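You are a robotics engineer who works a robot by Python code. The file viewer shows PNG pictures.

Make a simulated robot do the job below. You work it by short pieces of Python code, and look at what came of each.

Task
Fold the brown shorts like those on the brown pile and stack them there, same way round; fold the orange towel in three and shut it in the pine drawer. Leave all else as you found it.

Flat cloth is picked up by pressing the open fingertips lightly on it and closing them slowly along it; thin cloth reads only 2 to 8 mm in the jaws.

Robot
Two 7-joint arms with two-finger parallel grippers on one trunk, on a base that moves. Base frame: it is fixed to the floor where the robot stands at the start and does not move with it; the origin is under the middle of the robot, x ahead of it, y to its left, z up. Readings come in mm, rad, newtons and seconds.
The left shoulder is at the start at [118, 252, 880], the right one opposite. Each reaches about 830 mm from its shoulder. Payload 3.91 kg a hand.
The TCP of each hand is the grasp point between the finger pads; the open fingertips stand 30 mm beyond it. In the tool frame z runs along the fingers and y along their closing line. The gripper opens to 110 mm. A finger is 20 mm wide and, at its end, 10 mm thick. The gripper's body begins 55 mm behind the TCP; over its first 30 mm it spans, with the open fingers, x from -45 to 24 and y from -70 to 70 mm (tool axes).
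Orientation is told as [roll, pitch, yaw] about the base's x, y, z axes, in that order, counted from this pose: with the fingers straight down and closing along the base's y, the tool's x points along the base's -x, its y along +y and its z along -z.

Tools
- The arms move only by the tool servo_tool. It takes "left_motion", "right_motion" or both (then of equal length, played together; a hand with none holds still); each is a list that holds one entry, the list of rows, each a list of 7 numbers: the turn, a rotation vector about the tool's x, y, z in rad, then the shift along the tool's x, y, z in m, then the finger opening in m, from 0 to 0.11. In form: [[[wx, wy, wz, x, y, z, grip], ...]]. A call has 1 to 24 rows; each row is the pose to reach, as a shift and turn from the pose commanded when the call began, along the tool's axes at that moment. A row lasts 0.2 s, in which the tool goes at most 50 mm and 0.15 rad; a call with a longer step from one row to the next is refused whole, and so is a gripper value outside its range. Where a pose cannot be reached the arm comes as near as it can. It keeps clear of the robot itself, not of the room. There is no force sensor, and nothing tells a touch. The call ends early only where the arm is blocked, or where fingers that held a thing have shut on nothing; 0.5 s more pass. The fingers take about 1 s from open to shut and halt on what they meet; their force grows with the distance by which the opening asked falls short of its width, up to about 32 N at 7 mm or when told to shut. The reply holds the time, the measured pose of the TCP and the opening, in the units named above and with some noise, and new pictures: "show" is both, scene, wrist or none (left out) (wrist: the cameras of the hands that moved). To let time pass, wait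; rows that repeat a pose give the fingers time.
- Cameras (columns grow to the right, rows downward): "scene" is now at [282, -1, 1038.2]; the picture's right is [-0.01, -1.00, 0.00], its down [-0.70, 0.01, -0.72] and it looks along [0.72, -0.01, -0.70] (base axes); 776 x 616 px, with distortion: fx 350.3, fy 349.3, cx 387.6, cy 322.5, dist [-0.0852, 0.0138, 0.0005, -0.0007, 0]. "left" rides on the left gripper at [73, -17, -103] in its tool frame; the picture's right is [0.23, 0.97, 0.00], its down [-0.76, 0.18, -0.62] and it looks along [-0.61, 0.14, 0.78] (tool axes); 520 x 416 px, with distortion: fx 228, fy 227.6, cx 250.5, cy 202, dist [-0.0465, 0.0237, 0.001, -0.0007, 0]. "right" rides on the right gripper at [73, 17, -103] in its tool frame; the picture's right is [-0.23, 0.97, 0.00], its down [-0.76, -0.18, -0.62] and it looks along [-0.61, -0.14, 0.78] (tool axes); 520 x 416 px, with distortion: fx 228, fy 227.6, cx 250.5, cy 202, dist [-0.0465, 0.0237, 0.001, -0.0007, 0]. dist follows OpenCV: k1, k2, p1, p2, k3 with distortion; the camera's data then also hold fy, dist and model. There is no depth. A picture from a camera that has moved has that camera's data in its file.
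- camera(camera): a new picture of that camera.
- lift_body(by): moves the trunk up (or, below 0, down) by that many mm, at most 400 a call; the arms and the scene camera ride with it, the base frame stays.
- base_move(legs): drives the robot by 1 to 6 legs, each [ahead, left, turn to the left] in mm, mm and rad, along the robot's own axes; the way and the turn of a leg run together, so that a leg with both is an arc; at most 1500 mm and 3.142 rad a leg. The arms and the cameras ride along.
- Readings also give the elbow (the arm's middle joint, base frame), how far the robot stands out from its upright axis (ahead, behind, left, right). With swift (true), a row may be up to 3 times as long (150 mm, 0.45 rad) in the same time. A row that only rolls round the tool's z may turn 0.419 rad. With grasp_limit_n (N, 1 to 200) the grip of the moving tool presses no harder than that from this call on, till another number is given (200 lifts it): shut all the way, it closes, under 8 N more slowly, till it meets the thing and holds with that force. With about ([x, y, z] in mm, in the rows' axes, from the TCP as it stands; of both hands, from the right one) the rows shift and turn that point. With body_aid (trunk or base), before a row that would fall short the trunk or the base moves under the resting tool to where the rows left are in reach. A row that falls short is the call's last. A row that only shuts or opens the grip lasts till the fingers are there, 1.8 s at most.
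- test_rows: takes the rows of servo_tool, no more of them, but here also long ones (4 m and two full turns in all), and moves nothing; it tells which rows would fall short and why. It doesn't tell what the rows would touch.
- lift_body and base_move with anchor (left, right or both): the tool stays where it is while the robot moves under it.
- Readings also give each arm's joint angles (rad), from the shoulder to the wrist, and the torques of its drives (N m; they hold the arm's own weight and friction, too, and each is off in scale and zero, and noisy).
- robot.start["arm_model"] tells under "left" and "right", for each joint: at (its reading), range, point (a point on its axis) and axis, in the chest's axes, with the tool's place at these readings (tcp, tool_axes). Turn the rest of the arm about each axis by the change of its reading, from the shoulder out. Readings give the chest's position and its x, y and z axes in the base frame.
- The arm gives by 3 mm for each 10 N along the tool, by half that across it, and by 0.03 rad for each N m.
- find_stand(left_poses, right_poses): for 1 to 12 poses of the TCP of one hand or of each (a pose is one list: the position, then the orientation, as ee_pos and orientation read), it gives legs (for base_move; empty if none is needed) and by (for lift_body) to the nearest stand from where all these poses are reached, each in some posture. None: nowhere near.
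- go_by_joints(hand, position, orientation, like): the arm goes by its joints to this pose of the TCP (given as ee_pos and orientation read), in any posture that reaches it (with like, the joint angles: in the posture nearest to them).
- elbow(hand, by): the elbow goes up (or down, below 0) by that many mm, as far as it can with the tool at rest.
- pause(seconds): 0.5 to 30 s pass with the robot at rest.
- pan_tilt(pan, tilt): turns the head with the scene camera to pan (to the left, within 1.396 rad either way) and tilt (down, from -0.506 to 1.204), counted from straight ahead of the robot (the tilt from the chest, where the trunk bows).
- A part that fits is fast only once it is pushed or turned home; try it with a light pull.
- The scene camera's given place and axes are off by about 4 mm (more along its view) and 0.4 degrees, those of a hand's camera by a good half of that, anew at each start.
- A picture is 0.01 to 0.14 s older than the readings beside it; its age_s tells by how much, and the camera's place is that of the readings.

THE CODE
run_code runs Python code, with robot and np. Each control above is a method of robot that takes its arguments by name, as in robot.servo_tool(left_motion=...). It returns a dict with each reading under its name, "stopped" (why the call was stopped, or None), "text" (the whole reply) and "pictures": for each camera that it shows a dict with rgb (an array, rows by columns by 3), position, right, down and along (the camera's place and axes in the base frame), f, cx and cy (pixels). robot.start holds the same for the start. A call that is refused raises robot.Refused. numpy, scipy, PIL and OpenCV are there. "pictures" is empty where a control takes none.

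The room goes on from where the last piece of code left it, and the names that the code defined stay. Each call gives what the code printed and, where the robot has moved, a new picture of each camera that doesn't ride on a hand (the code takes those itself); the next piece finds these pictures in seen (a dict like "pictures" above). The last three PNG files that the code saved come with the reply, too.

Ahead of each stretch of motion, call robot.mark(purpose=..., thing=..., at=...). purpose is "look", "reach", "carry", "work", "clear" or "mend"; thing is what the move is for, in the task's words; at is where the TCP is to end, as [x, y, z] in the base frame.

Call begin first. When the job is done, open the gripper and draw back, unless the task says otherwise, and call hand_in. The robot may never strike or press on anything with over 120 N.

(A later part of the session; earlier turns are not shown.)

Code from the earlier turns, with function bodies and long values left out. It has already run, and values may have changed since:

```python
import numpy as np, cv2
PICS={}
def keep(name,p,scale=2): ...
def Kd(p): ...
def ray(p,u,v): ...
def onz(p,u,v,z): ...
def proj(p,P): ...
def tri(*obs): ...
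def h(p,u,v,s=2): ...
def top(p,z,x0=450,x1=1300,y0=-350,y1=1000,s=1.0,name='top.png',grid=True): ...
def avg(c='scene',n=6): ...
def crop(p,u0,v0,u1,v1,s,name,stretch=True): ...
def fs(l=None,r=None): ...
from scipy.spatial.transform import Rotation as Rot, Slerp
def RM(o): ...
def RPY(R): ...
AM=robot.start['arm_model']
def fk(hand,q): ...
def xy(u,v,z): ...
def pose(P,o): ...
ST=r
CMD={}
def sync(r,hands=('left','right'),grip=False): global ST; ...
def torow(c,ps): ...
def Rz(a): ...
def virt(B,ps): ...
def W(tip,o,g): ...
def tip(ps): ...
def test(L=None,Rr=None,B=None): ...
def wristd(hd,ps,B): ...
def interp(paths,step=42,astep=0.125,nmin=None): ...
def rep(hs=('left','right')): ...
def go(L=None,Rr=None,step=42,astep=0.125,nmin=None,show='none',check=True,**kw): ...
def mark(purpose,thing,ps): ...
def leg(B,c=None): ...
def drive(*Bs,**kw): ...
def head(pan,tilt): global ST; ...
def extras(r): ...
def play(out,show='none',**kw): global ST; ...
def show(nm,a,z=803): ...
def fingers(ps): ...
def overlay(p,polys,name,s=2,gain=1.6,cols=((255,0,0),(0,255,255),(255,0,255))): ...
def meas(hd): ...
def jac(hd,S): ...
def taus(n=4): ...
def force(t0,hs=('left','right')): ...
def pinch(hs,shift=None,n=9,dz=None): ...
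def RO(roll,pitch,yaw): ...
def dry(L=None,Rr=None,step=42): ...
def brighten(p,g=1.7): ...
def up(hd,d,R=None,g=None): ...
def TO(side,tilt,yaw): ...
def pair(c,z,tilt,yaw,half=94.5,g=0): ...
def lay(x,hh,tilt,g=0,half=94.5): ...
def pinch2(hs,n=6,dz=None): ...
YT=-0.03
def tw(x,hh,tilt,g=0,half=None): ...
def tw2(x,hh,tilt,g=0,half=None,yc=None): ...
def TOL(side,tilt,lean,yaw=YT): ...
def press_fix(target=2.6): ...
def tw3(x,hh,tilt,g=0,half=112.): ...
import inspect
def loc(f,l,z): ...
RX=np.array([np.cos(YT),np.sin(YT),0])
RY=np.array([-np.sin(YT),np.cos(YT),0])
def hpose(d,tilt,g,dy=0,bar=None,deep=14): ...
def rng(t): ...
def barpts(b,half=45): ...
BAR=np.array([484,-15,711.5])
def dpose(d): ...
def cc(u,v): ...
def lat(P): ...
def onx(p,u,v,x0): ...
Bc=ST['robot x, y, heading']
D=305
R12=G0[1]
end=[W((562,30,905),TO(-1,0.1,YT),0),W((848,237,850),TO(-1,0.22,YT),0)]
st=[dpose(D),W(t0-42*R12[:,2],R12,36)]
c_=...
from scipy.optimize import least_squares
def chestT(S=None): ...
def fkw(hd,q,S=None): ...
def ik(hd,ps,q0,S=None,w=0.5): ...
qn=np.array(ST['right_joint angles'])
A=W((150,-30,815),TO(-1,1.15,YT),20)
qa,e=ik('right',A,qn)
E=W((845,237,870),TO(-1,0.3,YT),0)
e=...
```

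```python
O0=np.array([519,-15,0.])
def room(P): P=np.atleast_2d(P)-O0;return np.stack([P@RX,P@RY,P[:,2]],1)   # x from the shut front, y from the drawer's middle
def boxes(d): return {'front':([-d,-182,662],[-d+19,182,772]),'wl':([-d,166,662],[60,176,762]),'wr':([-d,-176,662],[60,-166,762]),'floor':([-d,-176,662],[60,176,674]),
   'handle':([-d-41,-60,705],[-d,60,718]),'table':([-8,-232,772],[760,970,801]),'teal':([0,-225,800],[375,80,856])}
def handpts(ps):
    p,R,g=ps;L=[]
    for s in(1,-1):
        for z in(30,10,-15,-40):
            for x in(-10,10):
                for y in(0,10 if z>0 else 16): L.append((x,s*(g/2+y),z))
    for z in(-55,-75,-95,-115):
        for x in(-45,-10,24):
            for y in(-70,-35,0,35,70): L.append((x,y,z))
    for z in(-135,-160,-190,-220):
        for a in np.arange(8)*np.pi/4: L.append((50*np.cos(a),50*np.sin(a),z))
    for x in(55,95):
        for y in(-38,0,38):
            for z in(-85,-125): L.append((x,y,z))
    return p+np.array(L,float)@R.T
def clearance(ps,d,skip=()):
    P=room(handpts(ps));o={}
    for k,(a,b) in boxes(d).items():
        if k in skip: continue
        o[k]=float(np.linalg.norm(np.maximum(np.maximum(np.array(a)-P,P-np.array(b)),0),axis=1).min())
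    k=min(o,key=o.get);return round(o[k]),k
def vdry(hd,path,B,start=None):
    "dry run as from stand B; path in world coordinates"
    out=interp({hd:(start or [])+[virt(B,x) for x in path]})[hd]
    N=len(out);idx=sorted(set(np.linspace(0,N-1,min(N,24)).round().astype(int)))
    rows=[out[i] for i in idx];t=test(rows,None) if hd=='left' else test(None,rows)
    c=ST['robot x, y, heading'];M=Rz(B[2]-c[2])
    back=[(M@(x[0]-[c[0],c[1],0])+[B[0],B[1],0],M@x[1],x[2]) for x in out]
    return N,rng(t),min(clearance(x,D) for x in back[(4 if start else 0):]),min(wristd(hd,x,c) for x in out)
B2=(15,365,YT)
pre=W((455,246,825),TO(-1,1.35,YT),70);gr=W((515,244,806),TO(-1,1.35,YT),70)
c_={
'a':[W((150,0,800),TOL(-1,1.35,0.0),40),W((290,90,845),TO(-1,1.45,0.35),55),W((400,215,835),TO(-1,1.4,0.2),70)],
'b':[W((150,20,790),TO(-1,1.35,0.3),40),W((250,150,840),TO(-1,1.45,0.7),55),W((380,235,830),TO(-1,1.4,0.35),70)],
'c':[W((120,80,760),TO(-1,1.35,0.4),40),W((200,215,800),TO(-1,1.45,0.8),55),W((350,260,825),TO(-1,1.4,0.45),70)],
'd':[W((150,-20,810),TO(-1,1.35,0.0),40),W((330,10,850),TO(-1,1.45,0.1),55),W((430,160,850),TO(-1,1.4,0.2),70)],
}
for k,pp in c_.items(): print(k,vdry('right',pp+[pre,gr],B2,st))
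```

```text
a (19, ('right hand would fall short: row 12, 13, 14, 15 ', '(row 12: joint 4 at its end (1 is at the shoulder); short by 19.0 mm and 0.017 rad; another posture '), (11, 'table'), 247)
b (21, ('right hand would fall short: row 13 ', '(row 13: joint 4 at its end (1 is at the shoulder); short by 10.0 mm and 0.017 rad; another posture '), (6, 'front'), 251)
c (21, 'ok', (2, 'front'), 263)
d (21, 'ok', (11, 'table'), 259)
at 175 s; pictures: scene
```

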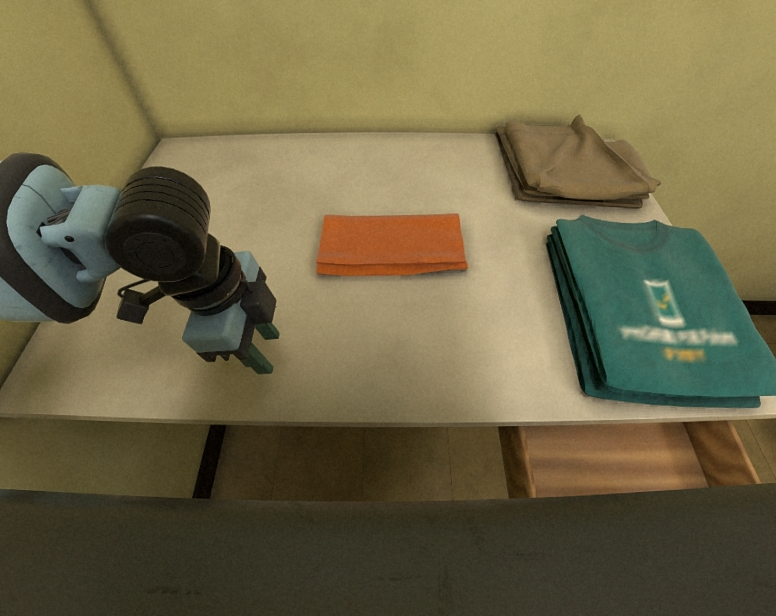

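```python
B2=(15,352,YT);B3=(15,0,YT)
def FY(tilt,yaw=YT): return Rz(yaw)@Rot.from_euler('y',-tilt).as_matrix()@RM([0,0,0])
pre2=pair((455,343),825,1.35,YT,95,70);gr2=pair((515,341),806,1.35,YT,95,70);lf2=pair((435,343),890,0.55,YT,95,0)
ly=[pair((465,-13),790,0.55,YT,95,0),pair((375,-10),690,0.55,YT,95,0),pair((345,-10),760,0.35,YT,95,30),pair((350,-10),830,0.3,YT,95,30)]
dR=[W((150,-30,810),TO(-1,1.35,0.0),40),W((330,-5,850),TO(-1,1.45,0.1),55),W((430,150,850),TO(-1,1.4,0.2),70)]
rowsR=st+[virt(B2,x) for x in dR+[pre2[1],gr2[1],lf2[1]]]+[virt(B3,b) for a,b in ly]
print('R',rng(test(None,rowsR)))
print(vdry('right',dR+[pre2[1]],B2,st))
sl=[W((852,332,850),FY(0.38),100),W((852,332,812),FY(0.38),100),W((700,336,812),FY(0.25),100),W((546,341,812),FY(0.12),100),W((546,341,855),FY(0.12),100)]
rowsL=sl+[virt(B2,x) for x in [W((420,430,850),TO(1,0.7,0.5),80),pre2[0],gr2[0],lf2[0]]]+[virt(B3,a) for a,b in ly]
print('L',rng(test(rowsL,None)),[wristd('left',x,Bc) for x in rowsL])
print([clearance(b,D,('floor',)) for a,b in ly],clearance(lf2[1],D))
```

```text
R ok
(20, 'ok', (19, 'front'), 260)
L ('left hand would fall short: row 7 ', '(row 7: joint 3, 6 at its end (1 is at the shoulder); short by 5.0 mm and 0.087 rad; another posture') [576, 581, 474, 378, 371, 327, 323, 368, 282, 335, 331, 282, 263]
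[(38, 'table'), (8, 'front'), (47, 'front'), (86, 'wr')] (122, 'table')
at 175 s; pictures: scene
```

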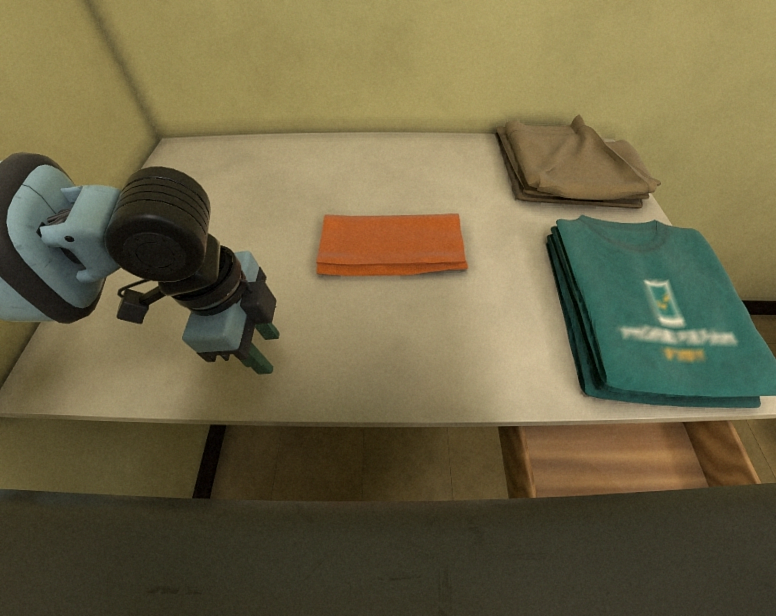

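```python
mark('work','pine drawer',dpose(305))
r=play({'right':[dpose(d) for d in (277,289,300,305)]})
e=np.array(ST['right_ee_pos'])-CMD['right'][0]
if not r['stopped'] and e[0]<7:
    t0=tip(dpose(305))
    A=W((850,333,845),FY(0.38),100)
    outL=interp({'left':[W((740,420,875),Slerp([0,1],Rot.from_matrix([CMD['left'][1],FY(0.38)]))(0.55).as_matrix(),75),A]})['left']
    n=len(outL);z=R12[:,2]
    outR=[W(t0,R12,18),W(t0,R12,34),W(t0-10*z,R12,40),W(t0-28*z,R12,40),W(t0-44*z,R12,40),W(t0-52*z+[0,0,4],R12,40)]
    outR+=[outR[-1]]*(n-len(outR))
    t=test(outL,outR);print(n,t)
    if 'every row' in t:
        mark('reach','orange towel',A)
        play({'left':outL,'right':outR},grasp_limit_n=200)
        l47=avg('left',3);PICS['l47']=l47
        overlay(l47,[fingers(W((850,333,814),FY(0.38),100))],'l47.png')
        r47=avg('right',3);PICS['r47']=r47;overlay(r47,[[barpts(BAR-305*RX)]],'r47.png')
        s47=avg('scene',4);keep('s47',s47)
```

```text
t 176.6 right tip [197.2  -2.8 705.1] err [ 2.3  3.3 -0.2] rpy [-1.199  0.002  1.55 ] grip 10.0 elbow [161.1, -179.0, 970.0] q [0.024, 1.141, -1.803, 1.854, -1.719, -1.868, 0.824] tau [-9.21, 11.69, -4.62, 1.62, 0.09, -2.33, 0.25]
13 every row is in reach
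t 179.7 left tip [851.5 332.8 842.1] err [ 1.7 -0.2 -2.9] rpy [ 0.    -0.372 -0.026] grip 99.9 elbow [599.0, 590.0, 1070.9] q [1.946, 0.054, -1.574, 1.089, 1.133, -1.325, 1.098] tau [21.31, -0.72, 7.09, -0.45, -0.2, -0.04, 0.04]
t 179.7 right tip [149.1  -4.7 727.6] err [ 2.6  0.1 -0.6] rpy [-1.199 -0.004  1.54 ] grip 40.0 elbow [125.0, -172.9, 987.1] q [-0.241, 1.115, -1.623, 1.791, -1.826, -1.906, 0.848] tau [-10.15, 7.1, -4.99, 1.85, -0.74, -0.79, -0.09]
at 180 s; pictures: scene, l47.png, r47.png, s47.png
```

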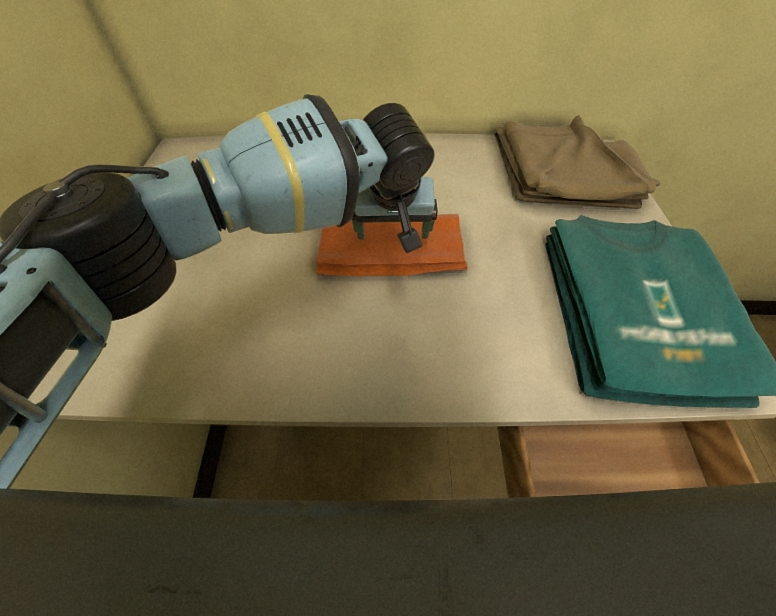

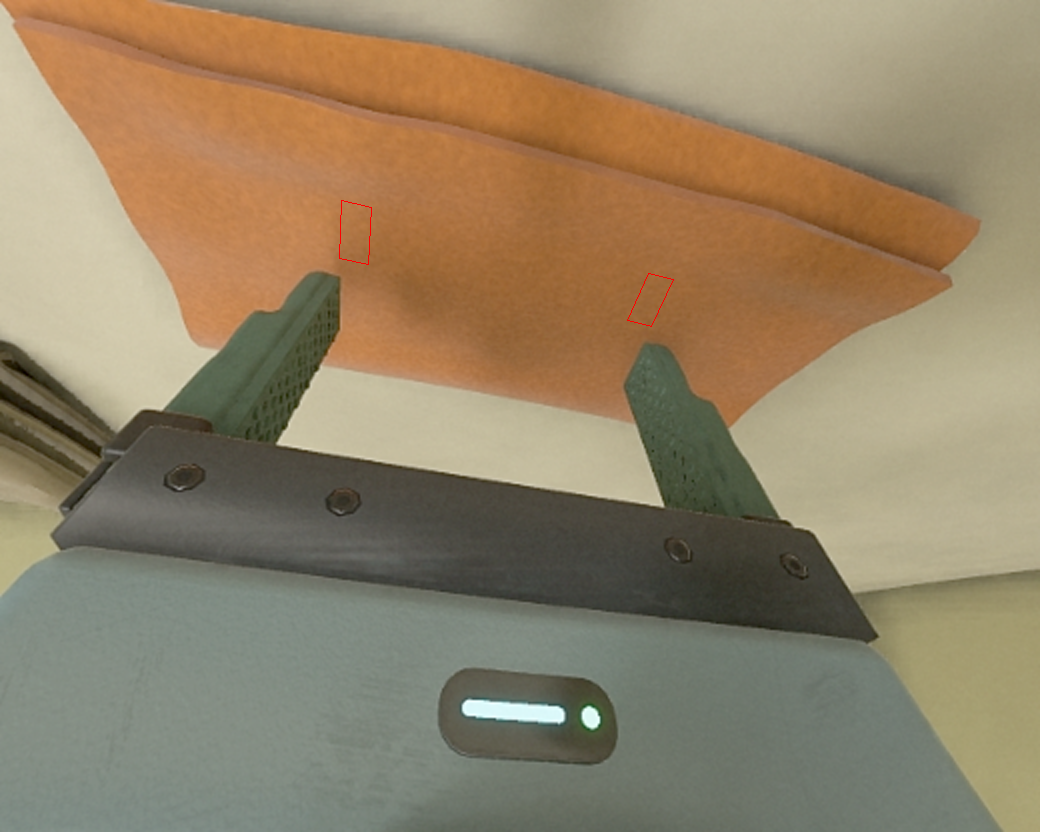

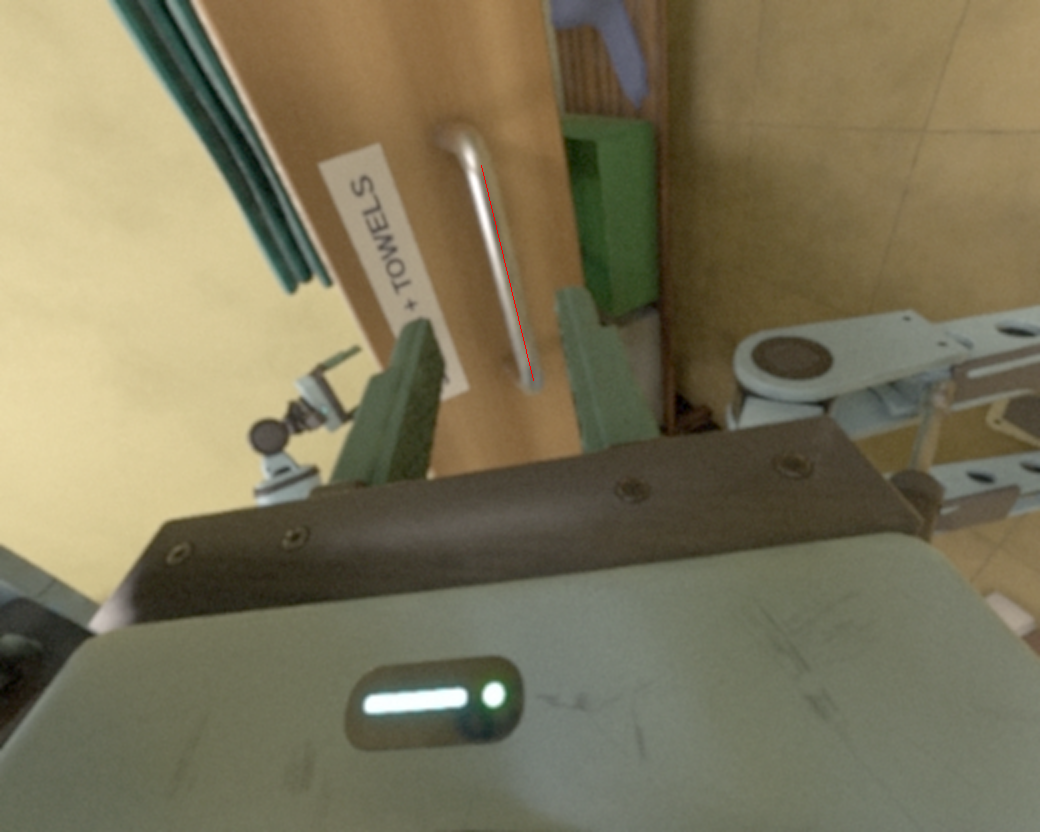

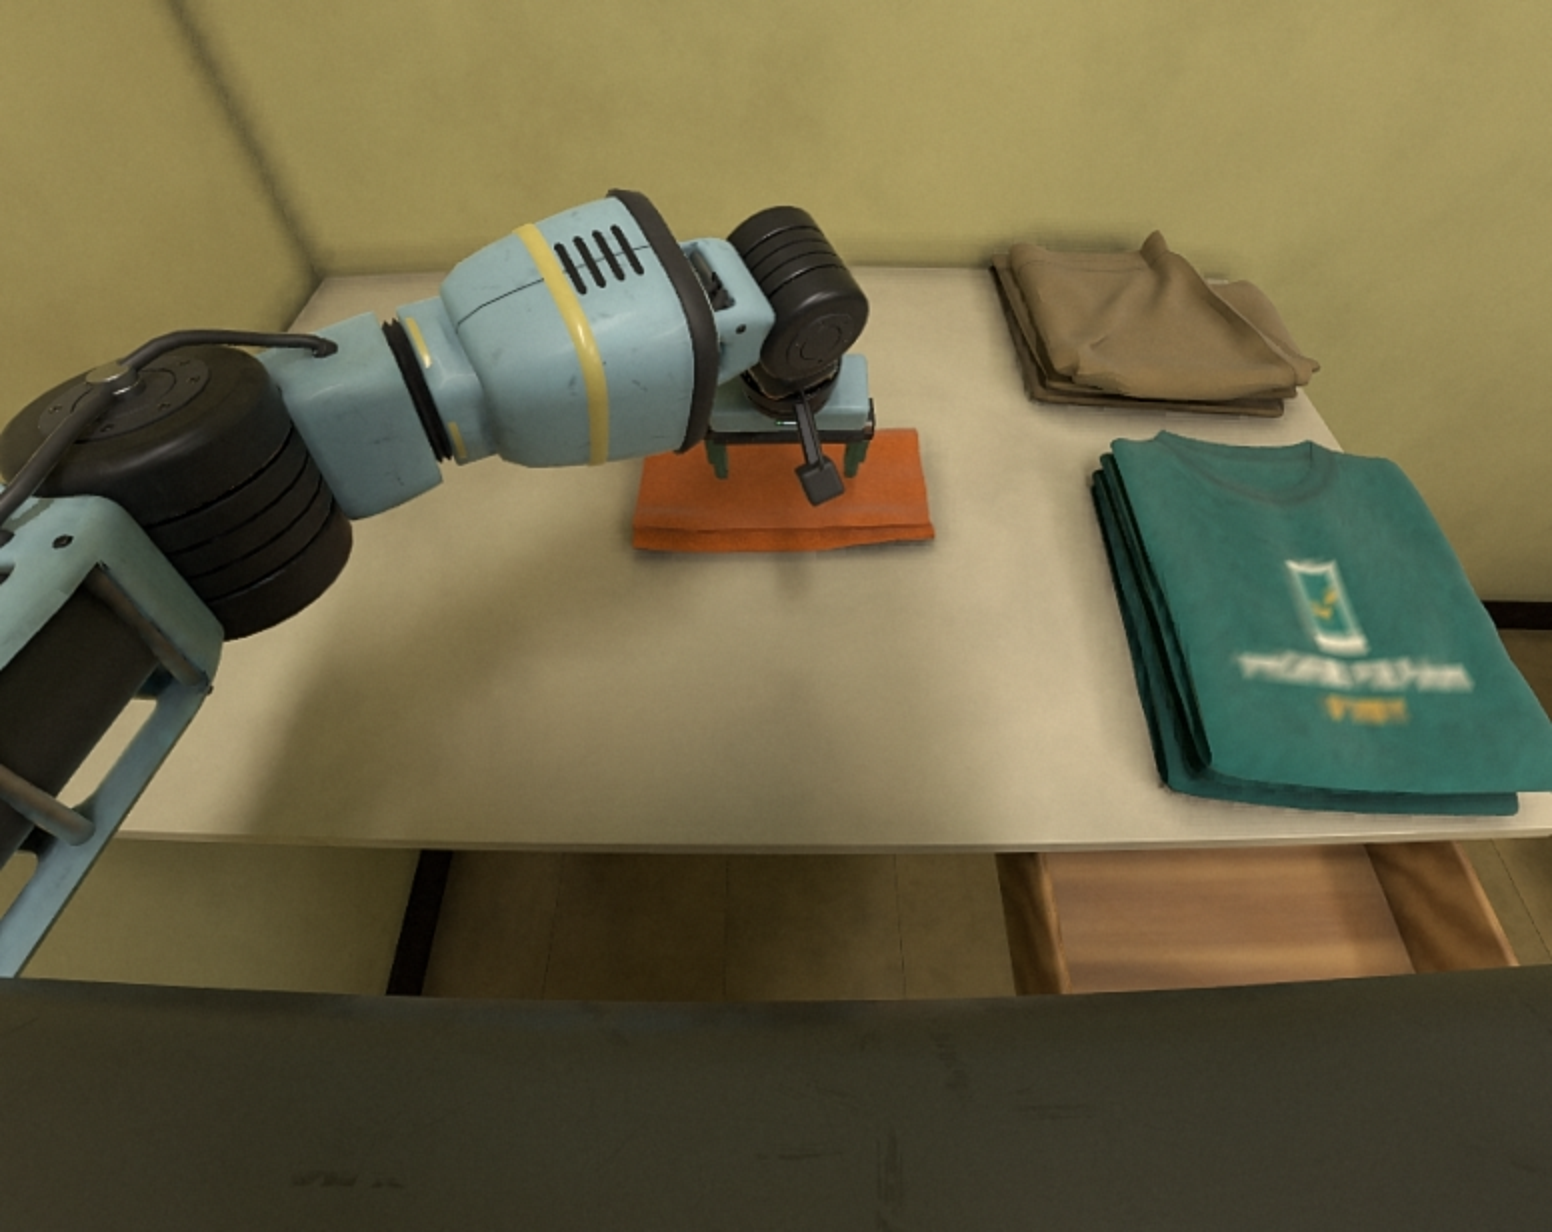

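```python
for u in (640,790,940): print('edge',onz(*h(s47,u,842.5),800).round(1))
for uv in ((636,548),(700,551),(790,551),(880,543),(934,540)): print('near',onz(*h(s47,*uv),804).round(1))
crop(s47,300,410,500,435,6,'c1.png')
sync(ST)
TL0=taus()
P0=W((858,333,813.5),FY(0.38),100)
mark('reach','orange towel',P0)
play({'left':[W((855,333,828),FY(0.38),100),W((858,333,818),FY(0.38),100),P0]})
force(TL0,('left',))
l48=avg('left',3);keep('l48',l48)
```

```text
edge [530.2 444.1 800. ]
edge [527.2 342.  800. ]
edge [523.1 239.6 800. ]
near [789.8 465.2 804. ]
near [784.3 409.  804. ]
near [781.6 330.9 804. ]
near [788.4 251.5 804. ]
near [790.7 203.2 804. ]
t 180.5 left tip [859.1 333.1 816. ] err [1.  0.2 2.4] rpy [ 0.002 -0.382 -0.037] grip 99.9 elbow [596.9, 582.9, 1059.9] q [1.916, 0.031, -1.614, 1.028, 1.124, -1.255, 1.075] tau [17.96, -0.68, 5.24, -0.52, -0.12, 0.1, 0.04]
left F on tip [-1.6  1.   6.6] Fz only 5.7
at 181 s; pictures: scene, c1.png, l48.png
```

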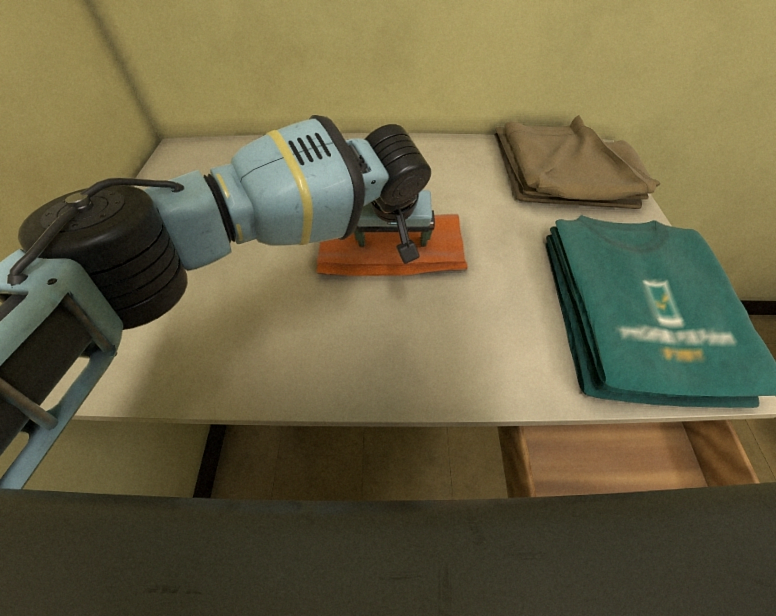

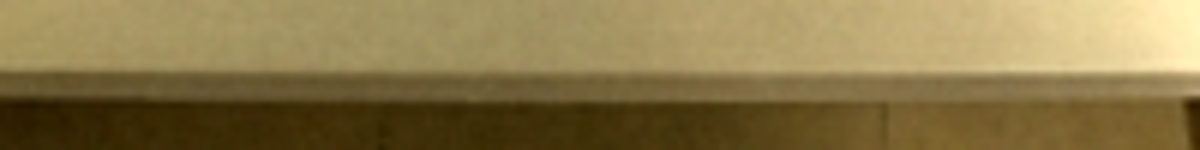

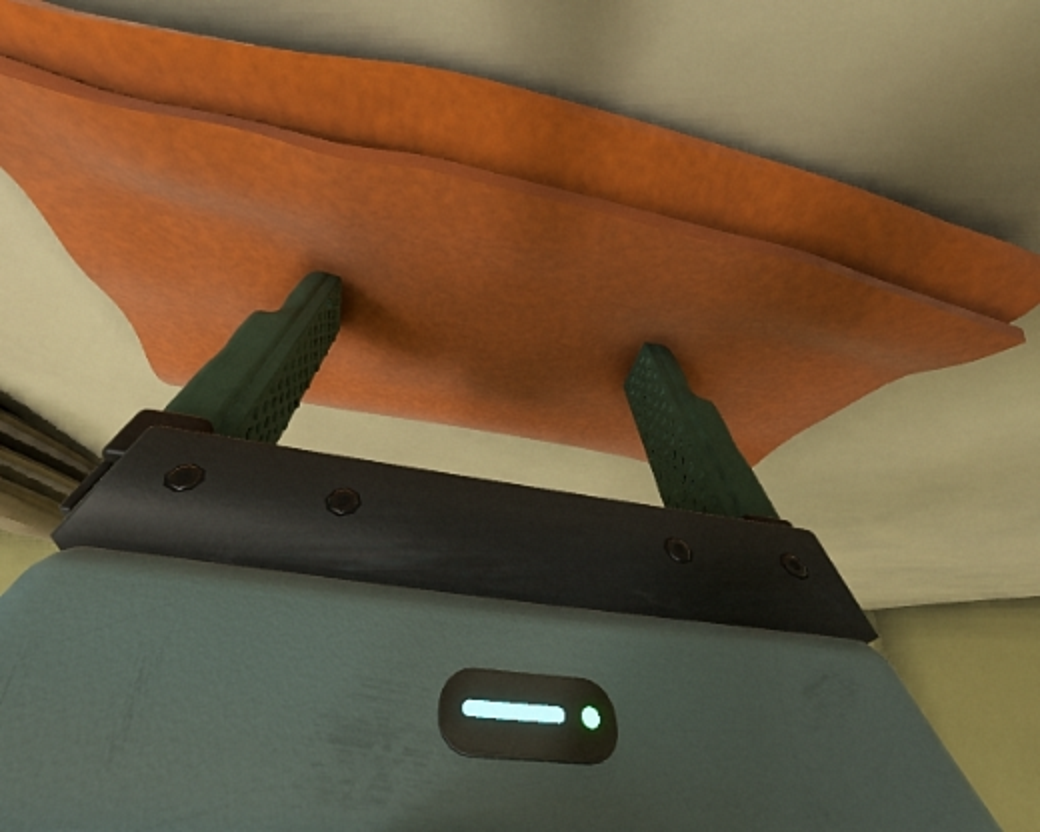

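```python
def spose(d):
    tl=0.38-0.2*d/313
    # the fingertips' near corner keeps its height and its place on the towel
    c=np.array([858,333,813.5])-10*np.array([np.cos(.38),0,np.sin(.38)])-d*RX
    return W(c+10*np.array([np.cos(tl),0,np.sin(tl)]),FY(tl),100)
print(test([spose(d) for d in range(0,314,20)],None))
mark('carry','orange towel',spose(313))
play({'left':[spose(d) for d in (5,16,34,56,78,97,110)]})
l49=avg('left',3);keep('l49',l49)
```

```text
every row is in reach
t 182.4 left tip [750.4 336.4 815.1] err [1.8 0.2 2.2] rpy [-0.002 -0.321 -0.038] grip 99.9 elbow [597.1, 635.0, 1056.9] q [1.908, 0.188, -1.627, 1.534, 1.094, -1.412, 1.391] tau [15.89, -1.42, 5.95, -0.45, 0.45, -0.43, 0.0]
at 182 s; pictures: scene, l49.png
```

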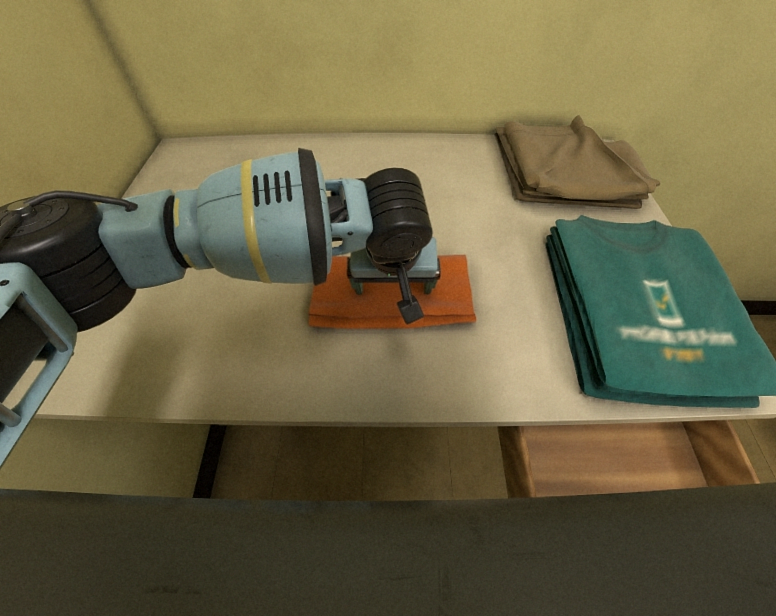

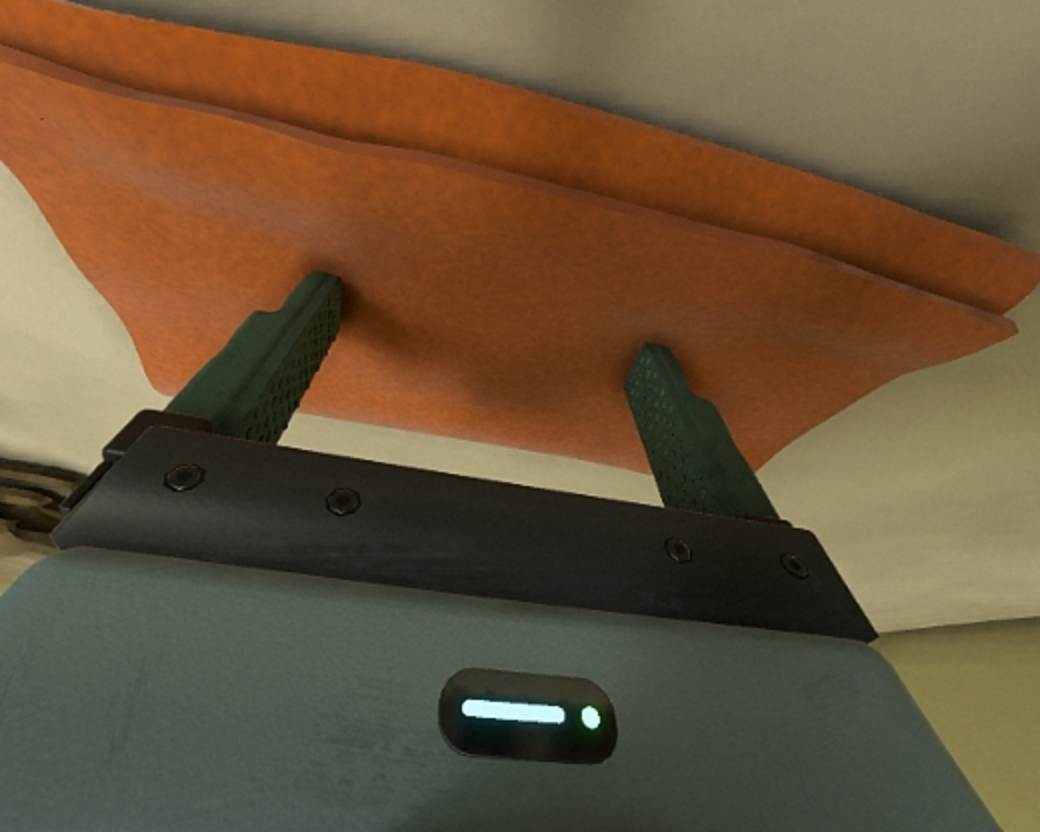

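```python
mark('carry','orange towel',spose(311))
play({'left':[spose(d) for d in (120,142,170,200,230,257,280,296,306,311)]})
l50=avg('left',3);keep('l50',l50)
s50=avg('scene',4);PICS['s50']=s50;crop(s50,260,330,530,505,5,'c1.png')
```

```text
t 184.8 left tip [549.5 342.8 813. ] err [1.5 0.6 1.4] rpy [-0.003 -0.19  -0.033] grip 99.9 elbow [593.0, 642.0, 1038.0] q [1.854, 0.208, -1.66, 2.112, 1.136, -1.627, 1.906] tau [12.52, -0.69, 5.54, 0.41, 0.37, -0.2, -0.1]
at 186 s; pictures: scene, l50.png, c1.png
```

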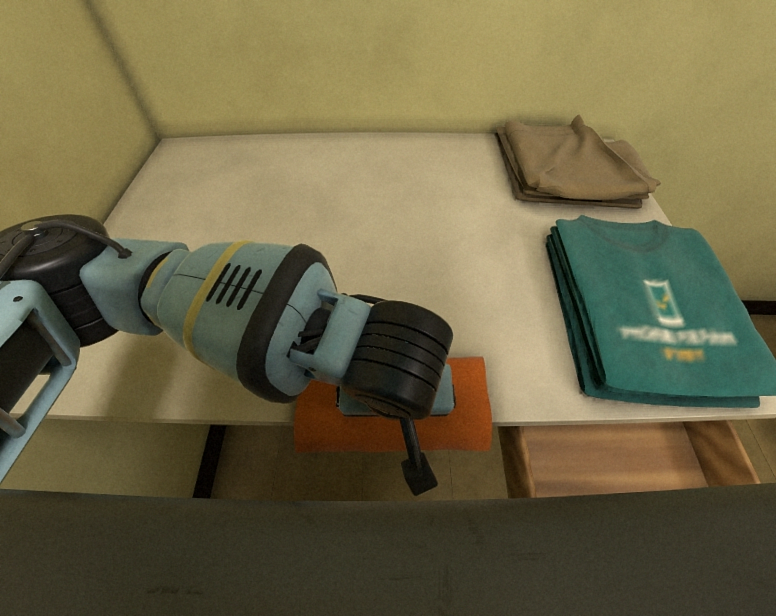

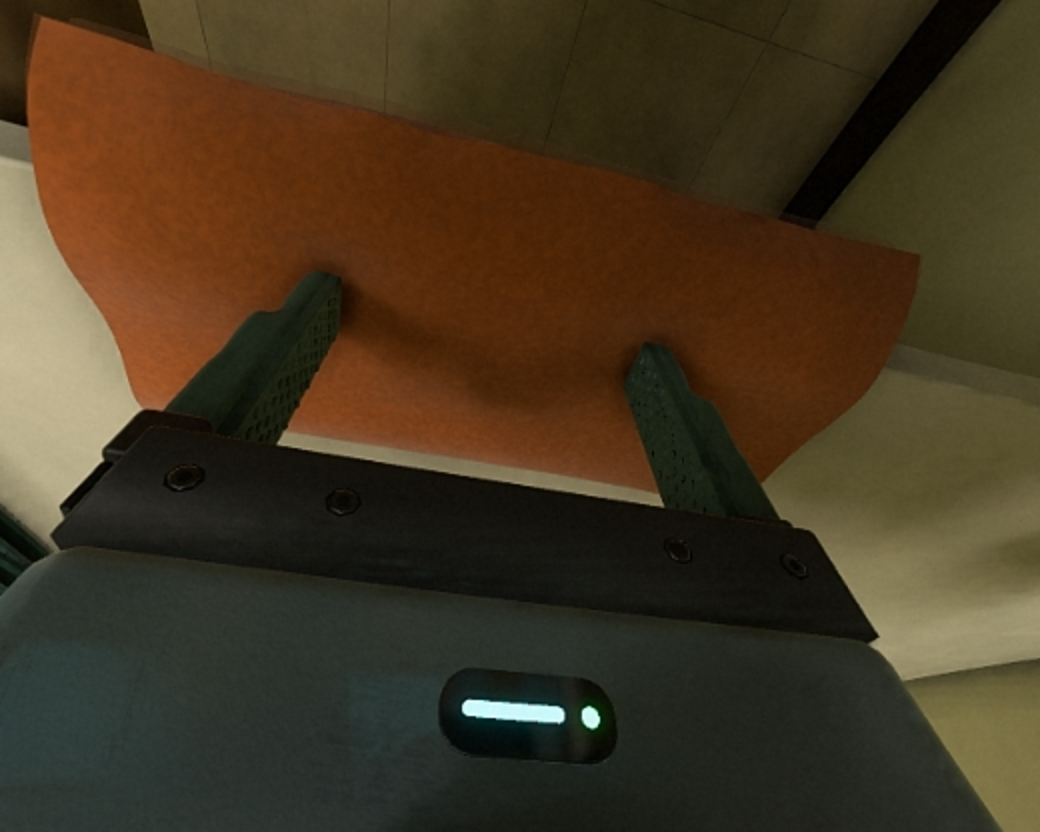

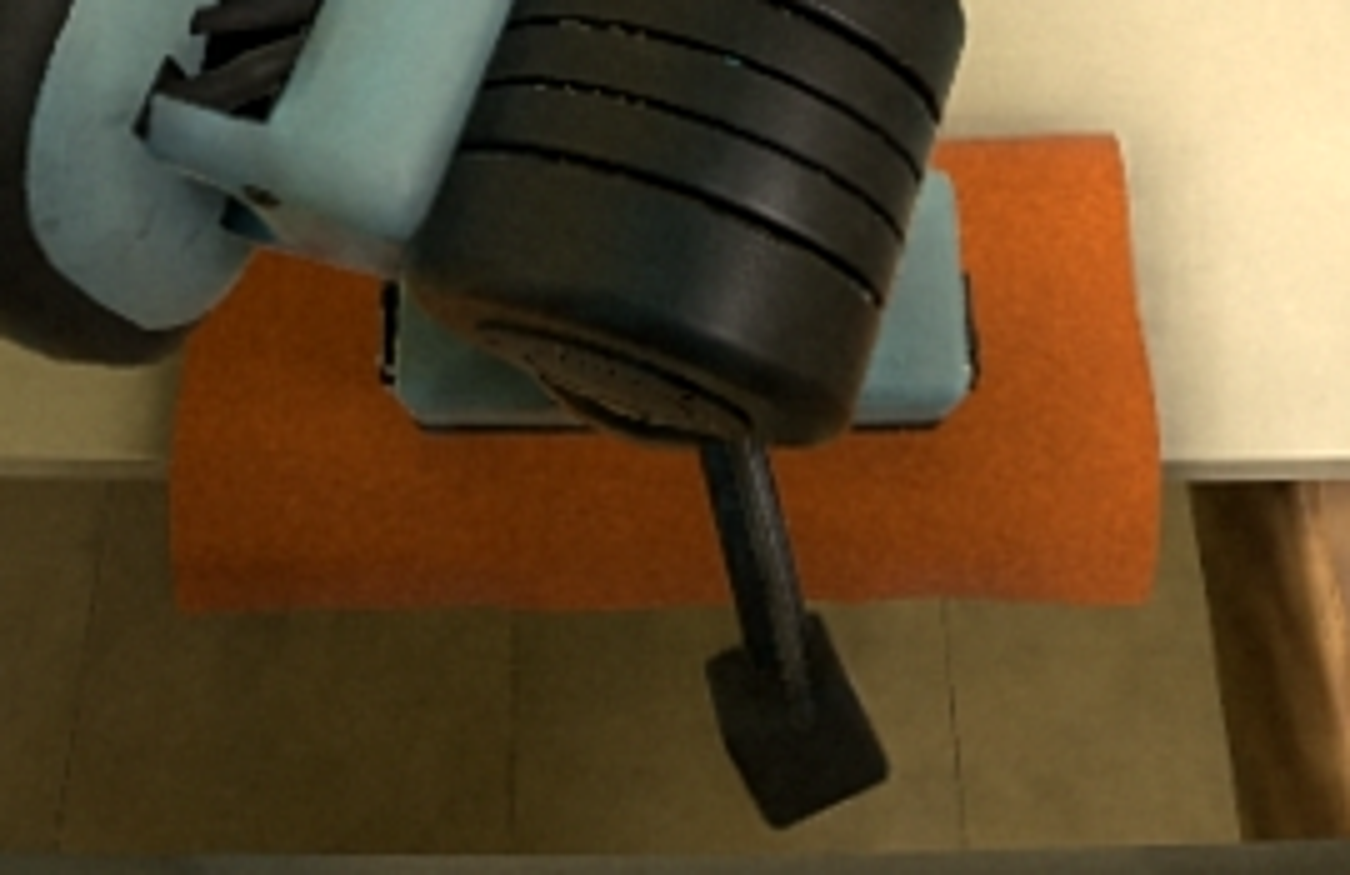

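```python
def c50(u,v): return (s50,260+(u+.5)/5-.5,330+(v+.5)/5-.5)
print('flap right corner',tri(h(l50,37,16),c50(1148,603)))
print('flap left corner',tri(h(l50,919,255),c50(180,610)))
print('far right',tri(h(l50,136,404),c50(1116,135)),onz(*c50(1116,135),812))
r50=avg('right',6);PICS['r50']=r50;crop(r50,130,120,260,260,7,'c1.png')
l50=avg('left',10);q=dict(l50);q['rgb']=(255*(l50['rgb']/255.)**(1/2.2)).astype('u1');crop(q,0,0,480,180,3,'c2.png')
```

```text
flap right corner (array([488.884, 219.595, 796.18 ]), [5.1, 5.1])
flap left corner (array([498.297, 474.589, 789.71 ]), [6.1, 6.1])
far right (array([607.758, 211.958, 824.145]), [0.9, 0.9]) [614.453 208.724 812.   ]
at 186 s; pictures: c1.png, c2.png
```

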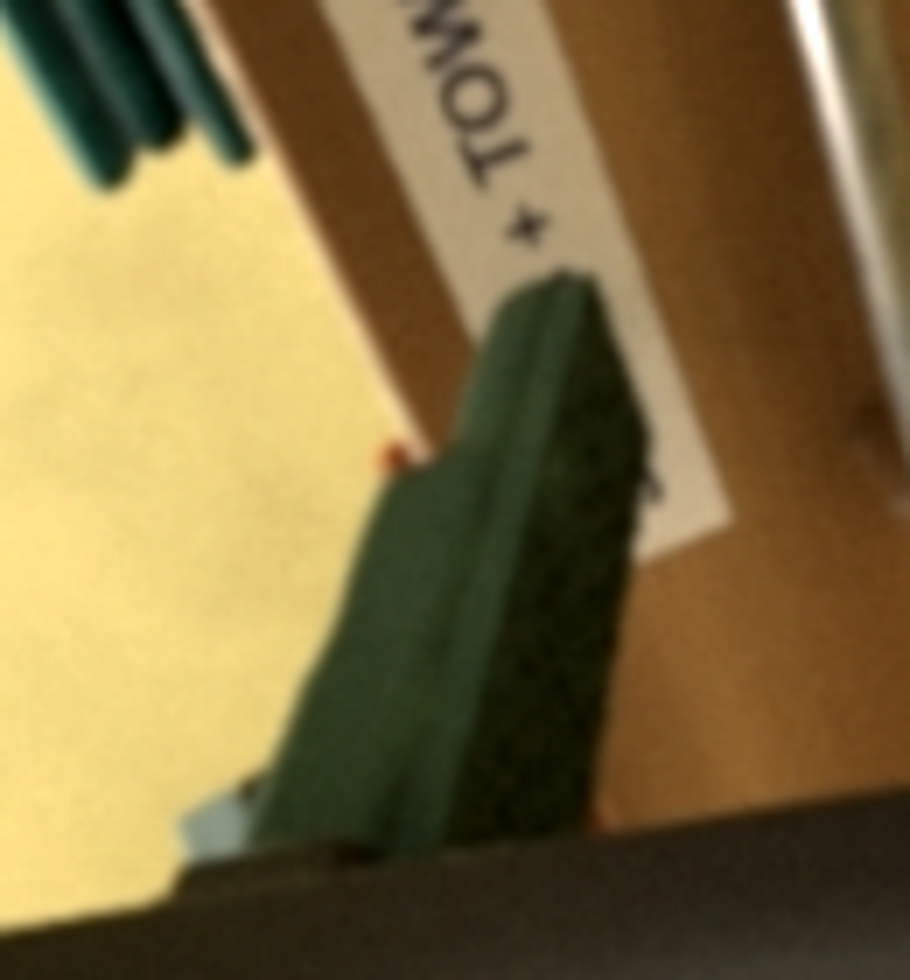

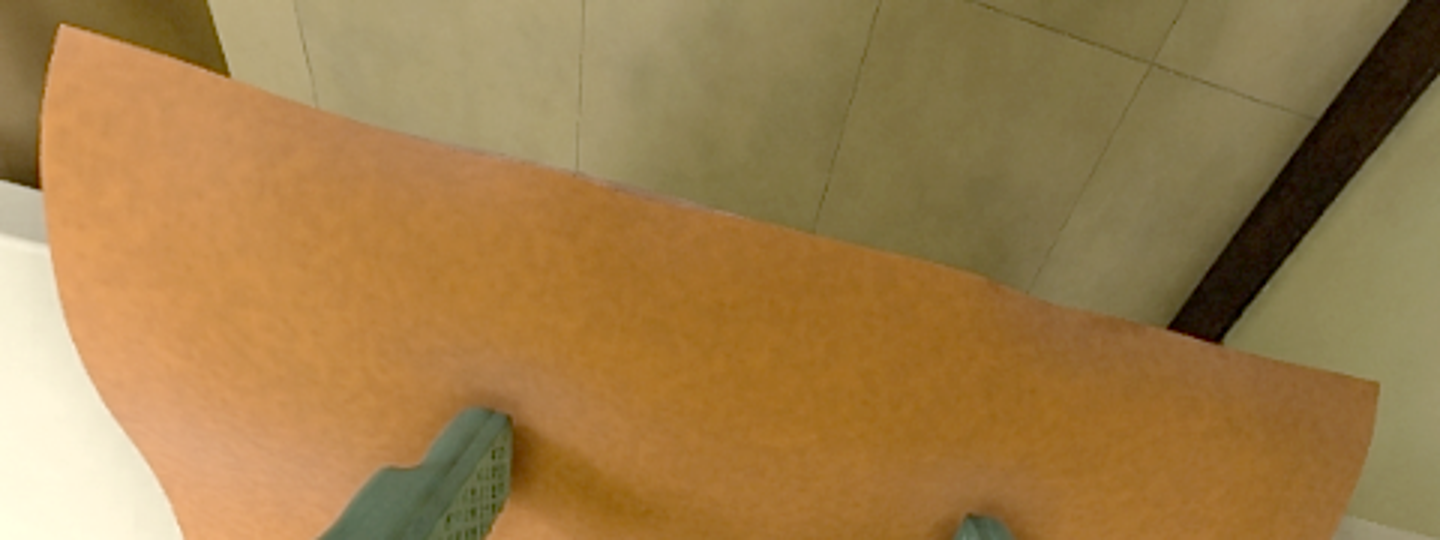

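```python
for uv in [(1010,612),(1035,640),(1035,600),(1035,250),(1035,500),(1035,800)]: print(uv,onz(*h(r47,*uv),0).round())
q=dict(r50);q['rgb']=(255*(r50['rgb']/255.)**(1/1.8)).astype('u1');crop(q,340,120,520,416,4,'c1.png')
# which kept pictures see the floor behind the stand
pts=np.array([[-150,350,0],[-300,350,0],[-400,350,0],[-300,150,0],[-300,550,0],[-400,0,0]],float)
for k,p in PICS.items():
    Cc=(pts-np.array(p['position']))@np.array([p['right'],p['down'],p['along']]).T
    ok=(Cc[:,2]>0)&(np.abs(Cc[:,0]/Cc[:,2])<1.15)&(np.abs(Cc[:,1]/Cc[:,2])<0.9)
    if ok.any(): print(k,ok.astype(int),proj(p,pts[ok]).round().tolist())
```

```text
(1010, 612) [154. 850.   0.]
(1035, 640) [117. 874.   0.]
(1035, 600) [143. 792.   0.]
(1035, 250) [326. 258.   0.]
(1035, 500) [204. 610.   0.]
(1035, 800) [  -5. 1268.    0.]
s3 [1 1 0 1 1 1] [[288.0, 536.0], [284.0, 583.0], [343.0, 585.0], [227.0, 581.0], [388.0, 618.0]]
r12 [1 0 0 0 1 0] [[478.0, 96.0], [487.0, 136.0]]
r16 [1 0 0 0 1 0] [[499.0, 76.0], [505.0, 123.0]]
r28 [1 1 1 1 1 1] [[380.0, 208.0], [391.0, 221.0], [397.0, 230.0], [425.0, 203.0], [361.0, 238.0], [459.0, 198.0]]
r29 [1 1 1 1 1 1] [[385.0, 215.0], [397.0, 229.0], [403.0, 237.0], [432.0, 211.0], [365.0, 245.0], [468.0, 206.0]]
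l32 [1 1 1 1 0 1] [[155.0, 45.0], [135.0, 39.0], [123.0, 35.0], [139.0, 80.0], [130.0, 101.0]]
r32 [1 1 1 0 1 0] [[346.0, 39.0], [366.0, 31.0], [379.0, 25.0], [364.0, 73.0]]
at 186 s; pictures: c1.png
```

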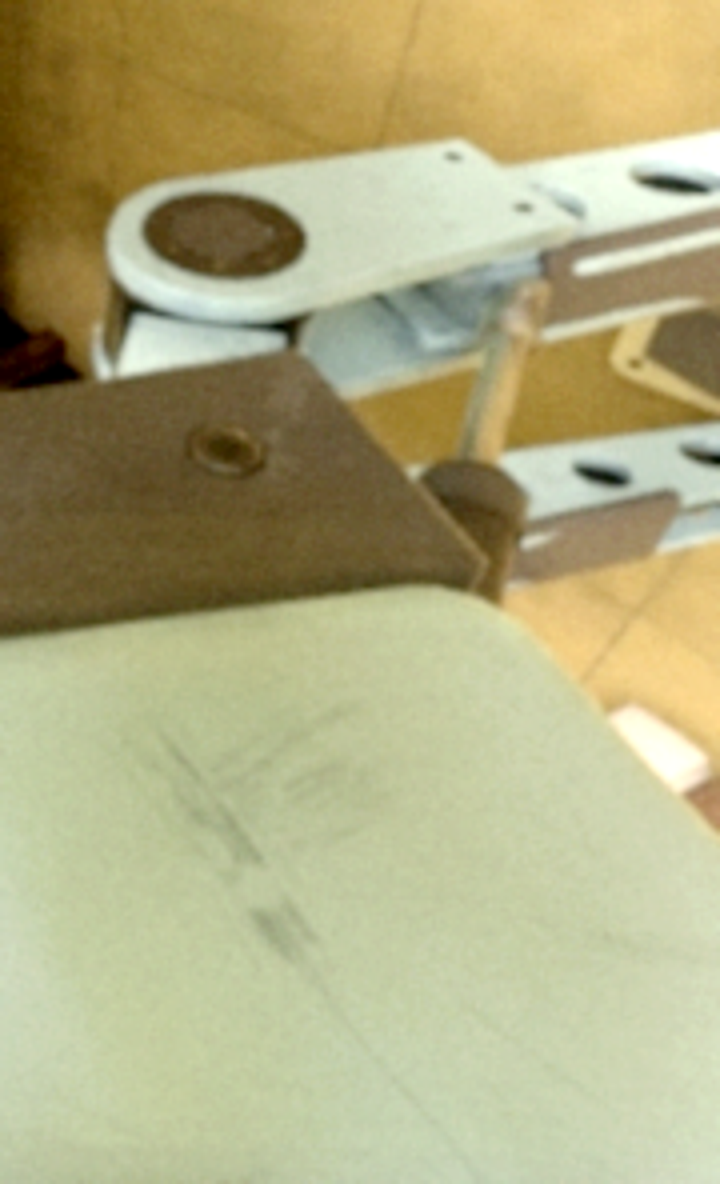

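```python
fp=np.array([[-290,150,0],[-290,550,0],[150,550,0],[150,150,0]],float)
def dens(P,n=12): return np.concatenate([np.linspace(P[i],P[(i+1)%len(P)],n) for i in range(len(P))])
for k in ('r28','l32','r32'):
    p=PICS[k];print(k,p['position'])
    overlay(p,[[dens(fp)]],k+'_fp.png',s=2,gain=1.8)
```

```text
r28 [956.2 292.3 977.1]
l32 [961.6 505.3 944.7]
r32 [950.6 150.1 943.6]
at 186 s; pictures: r28_fp.png, l32_fp.png, r32_fp.png
```

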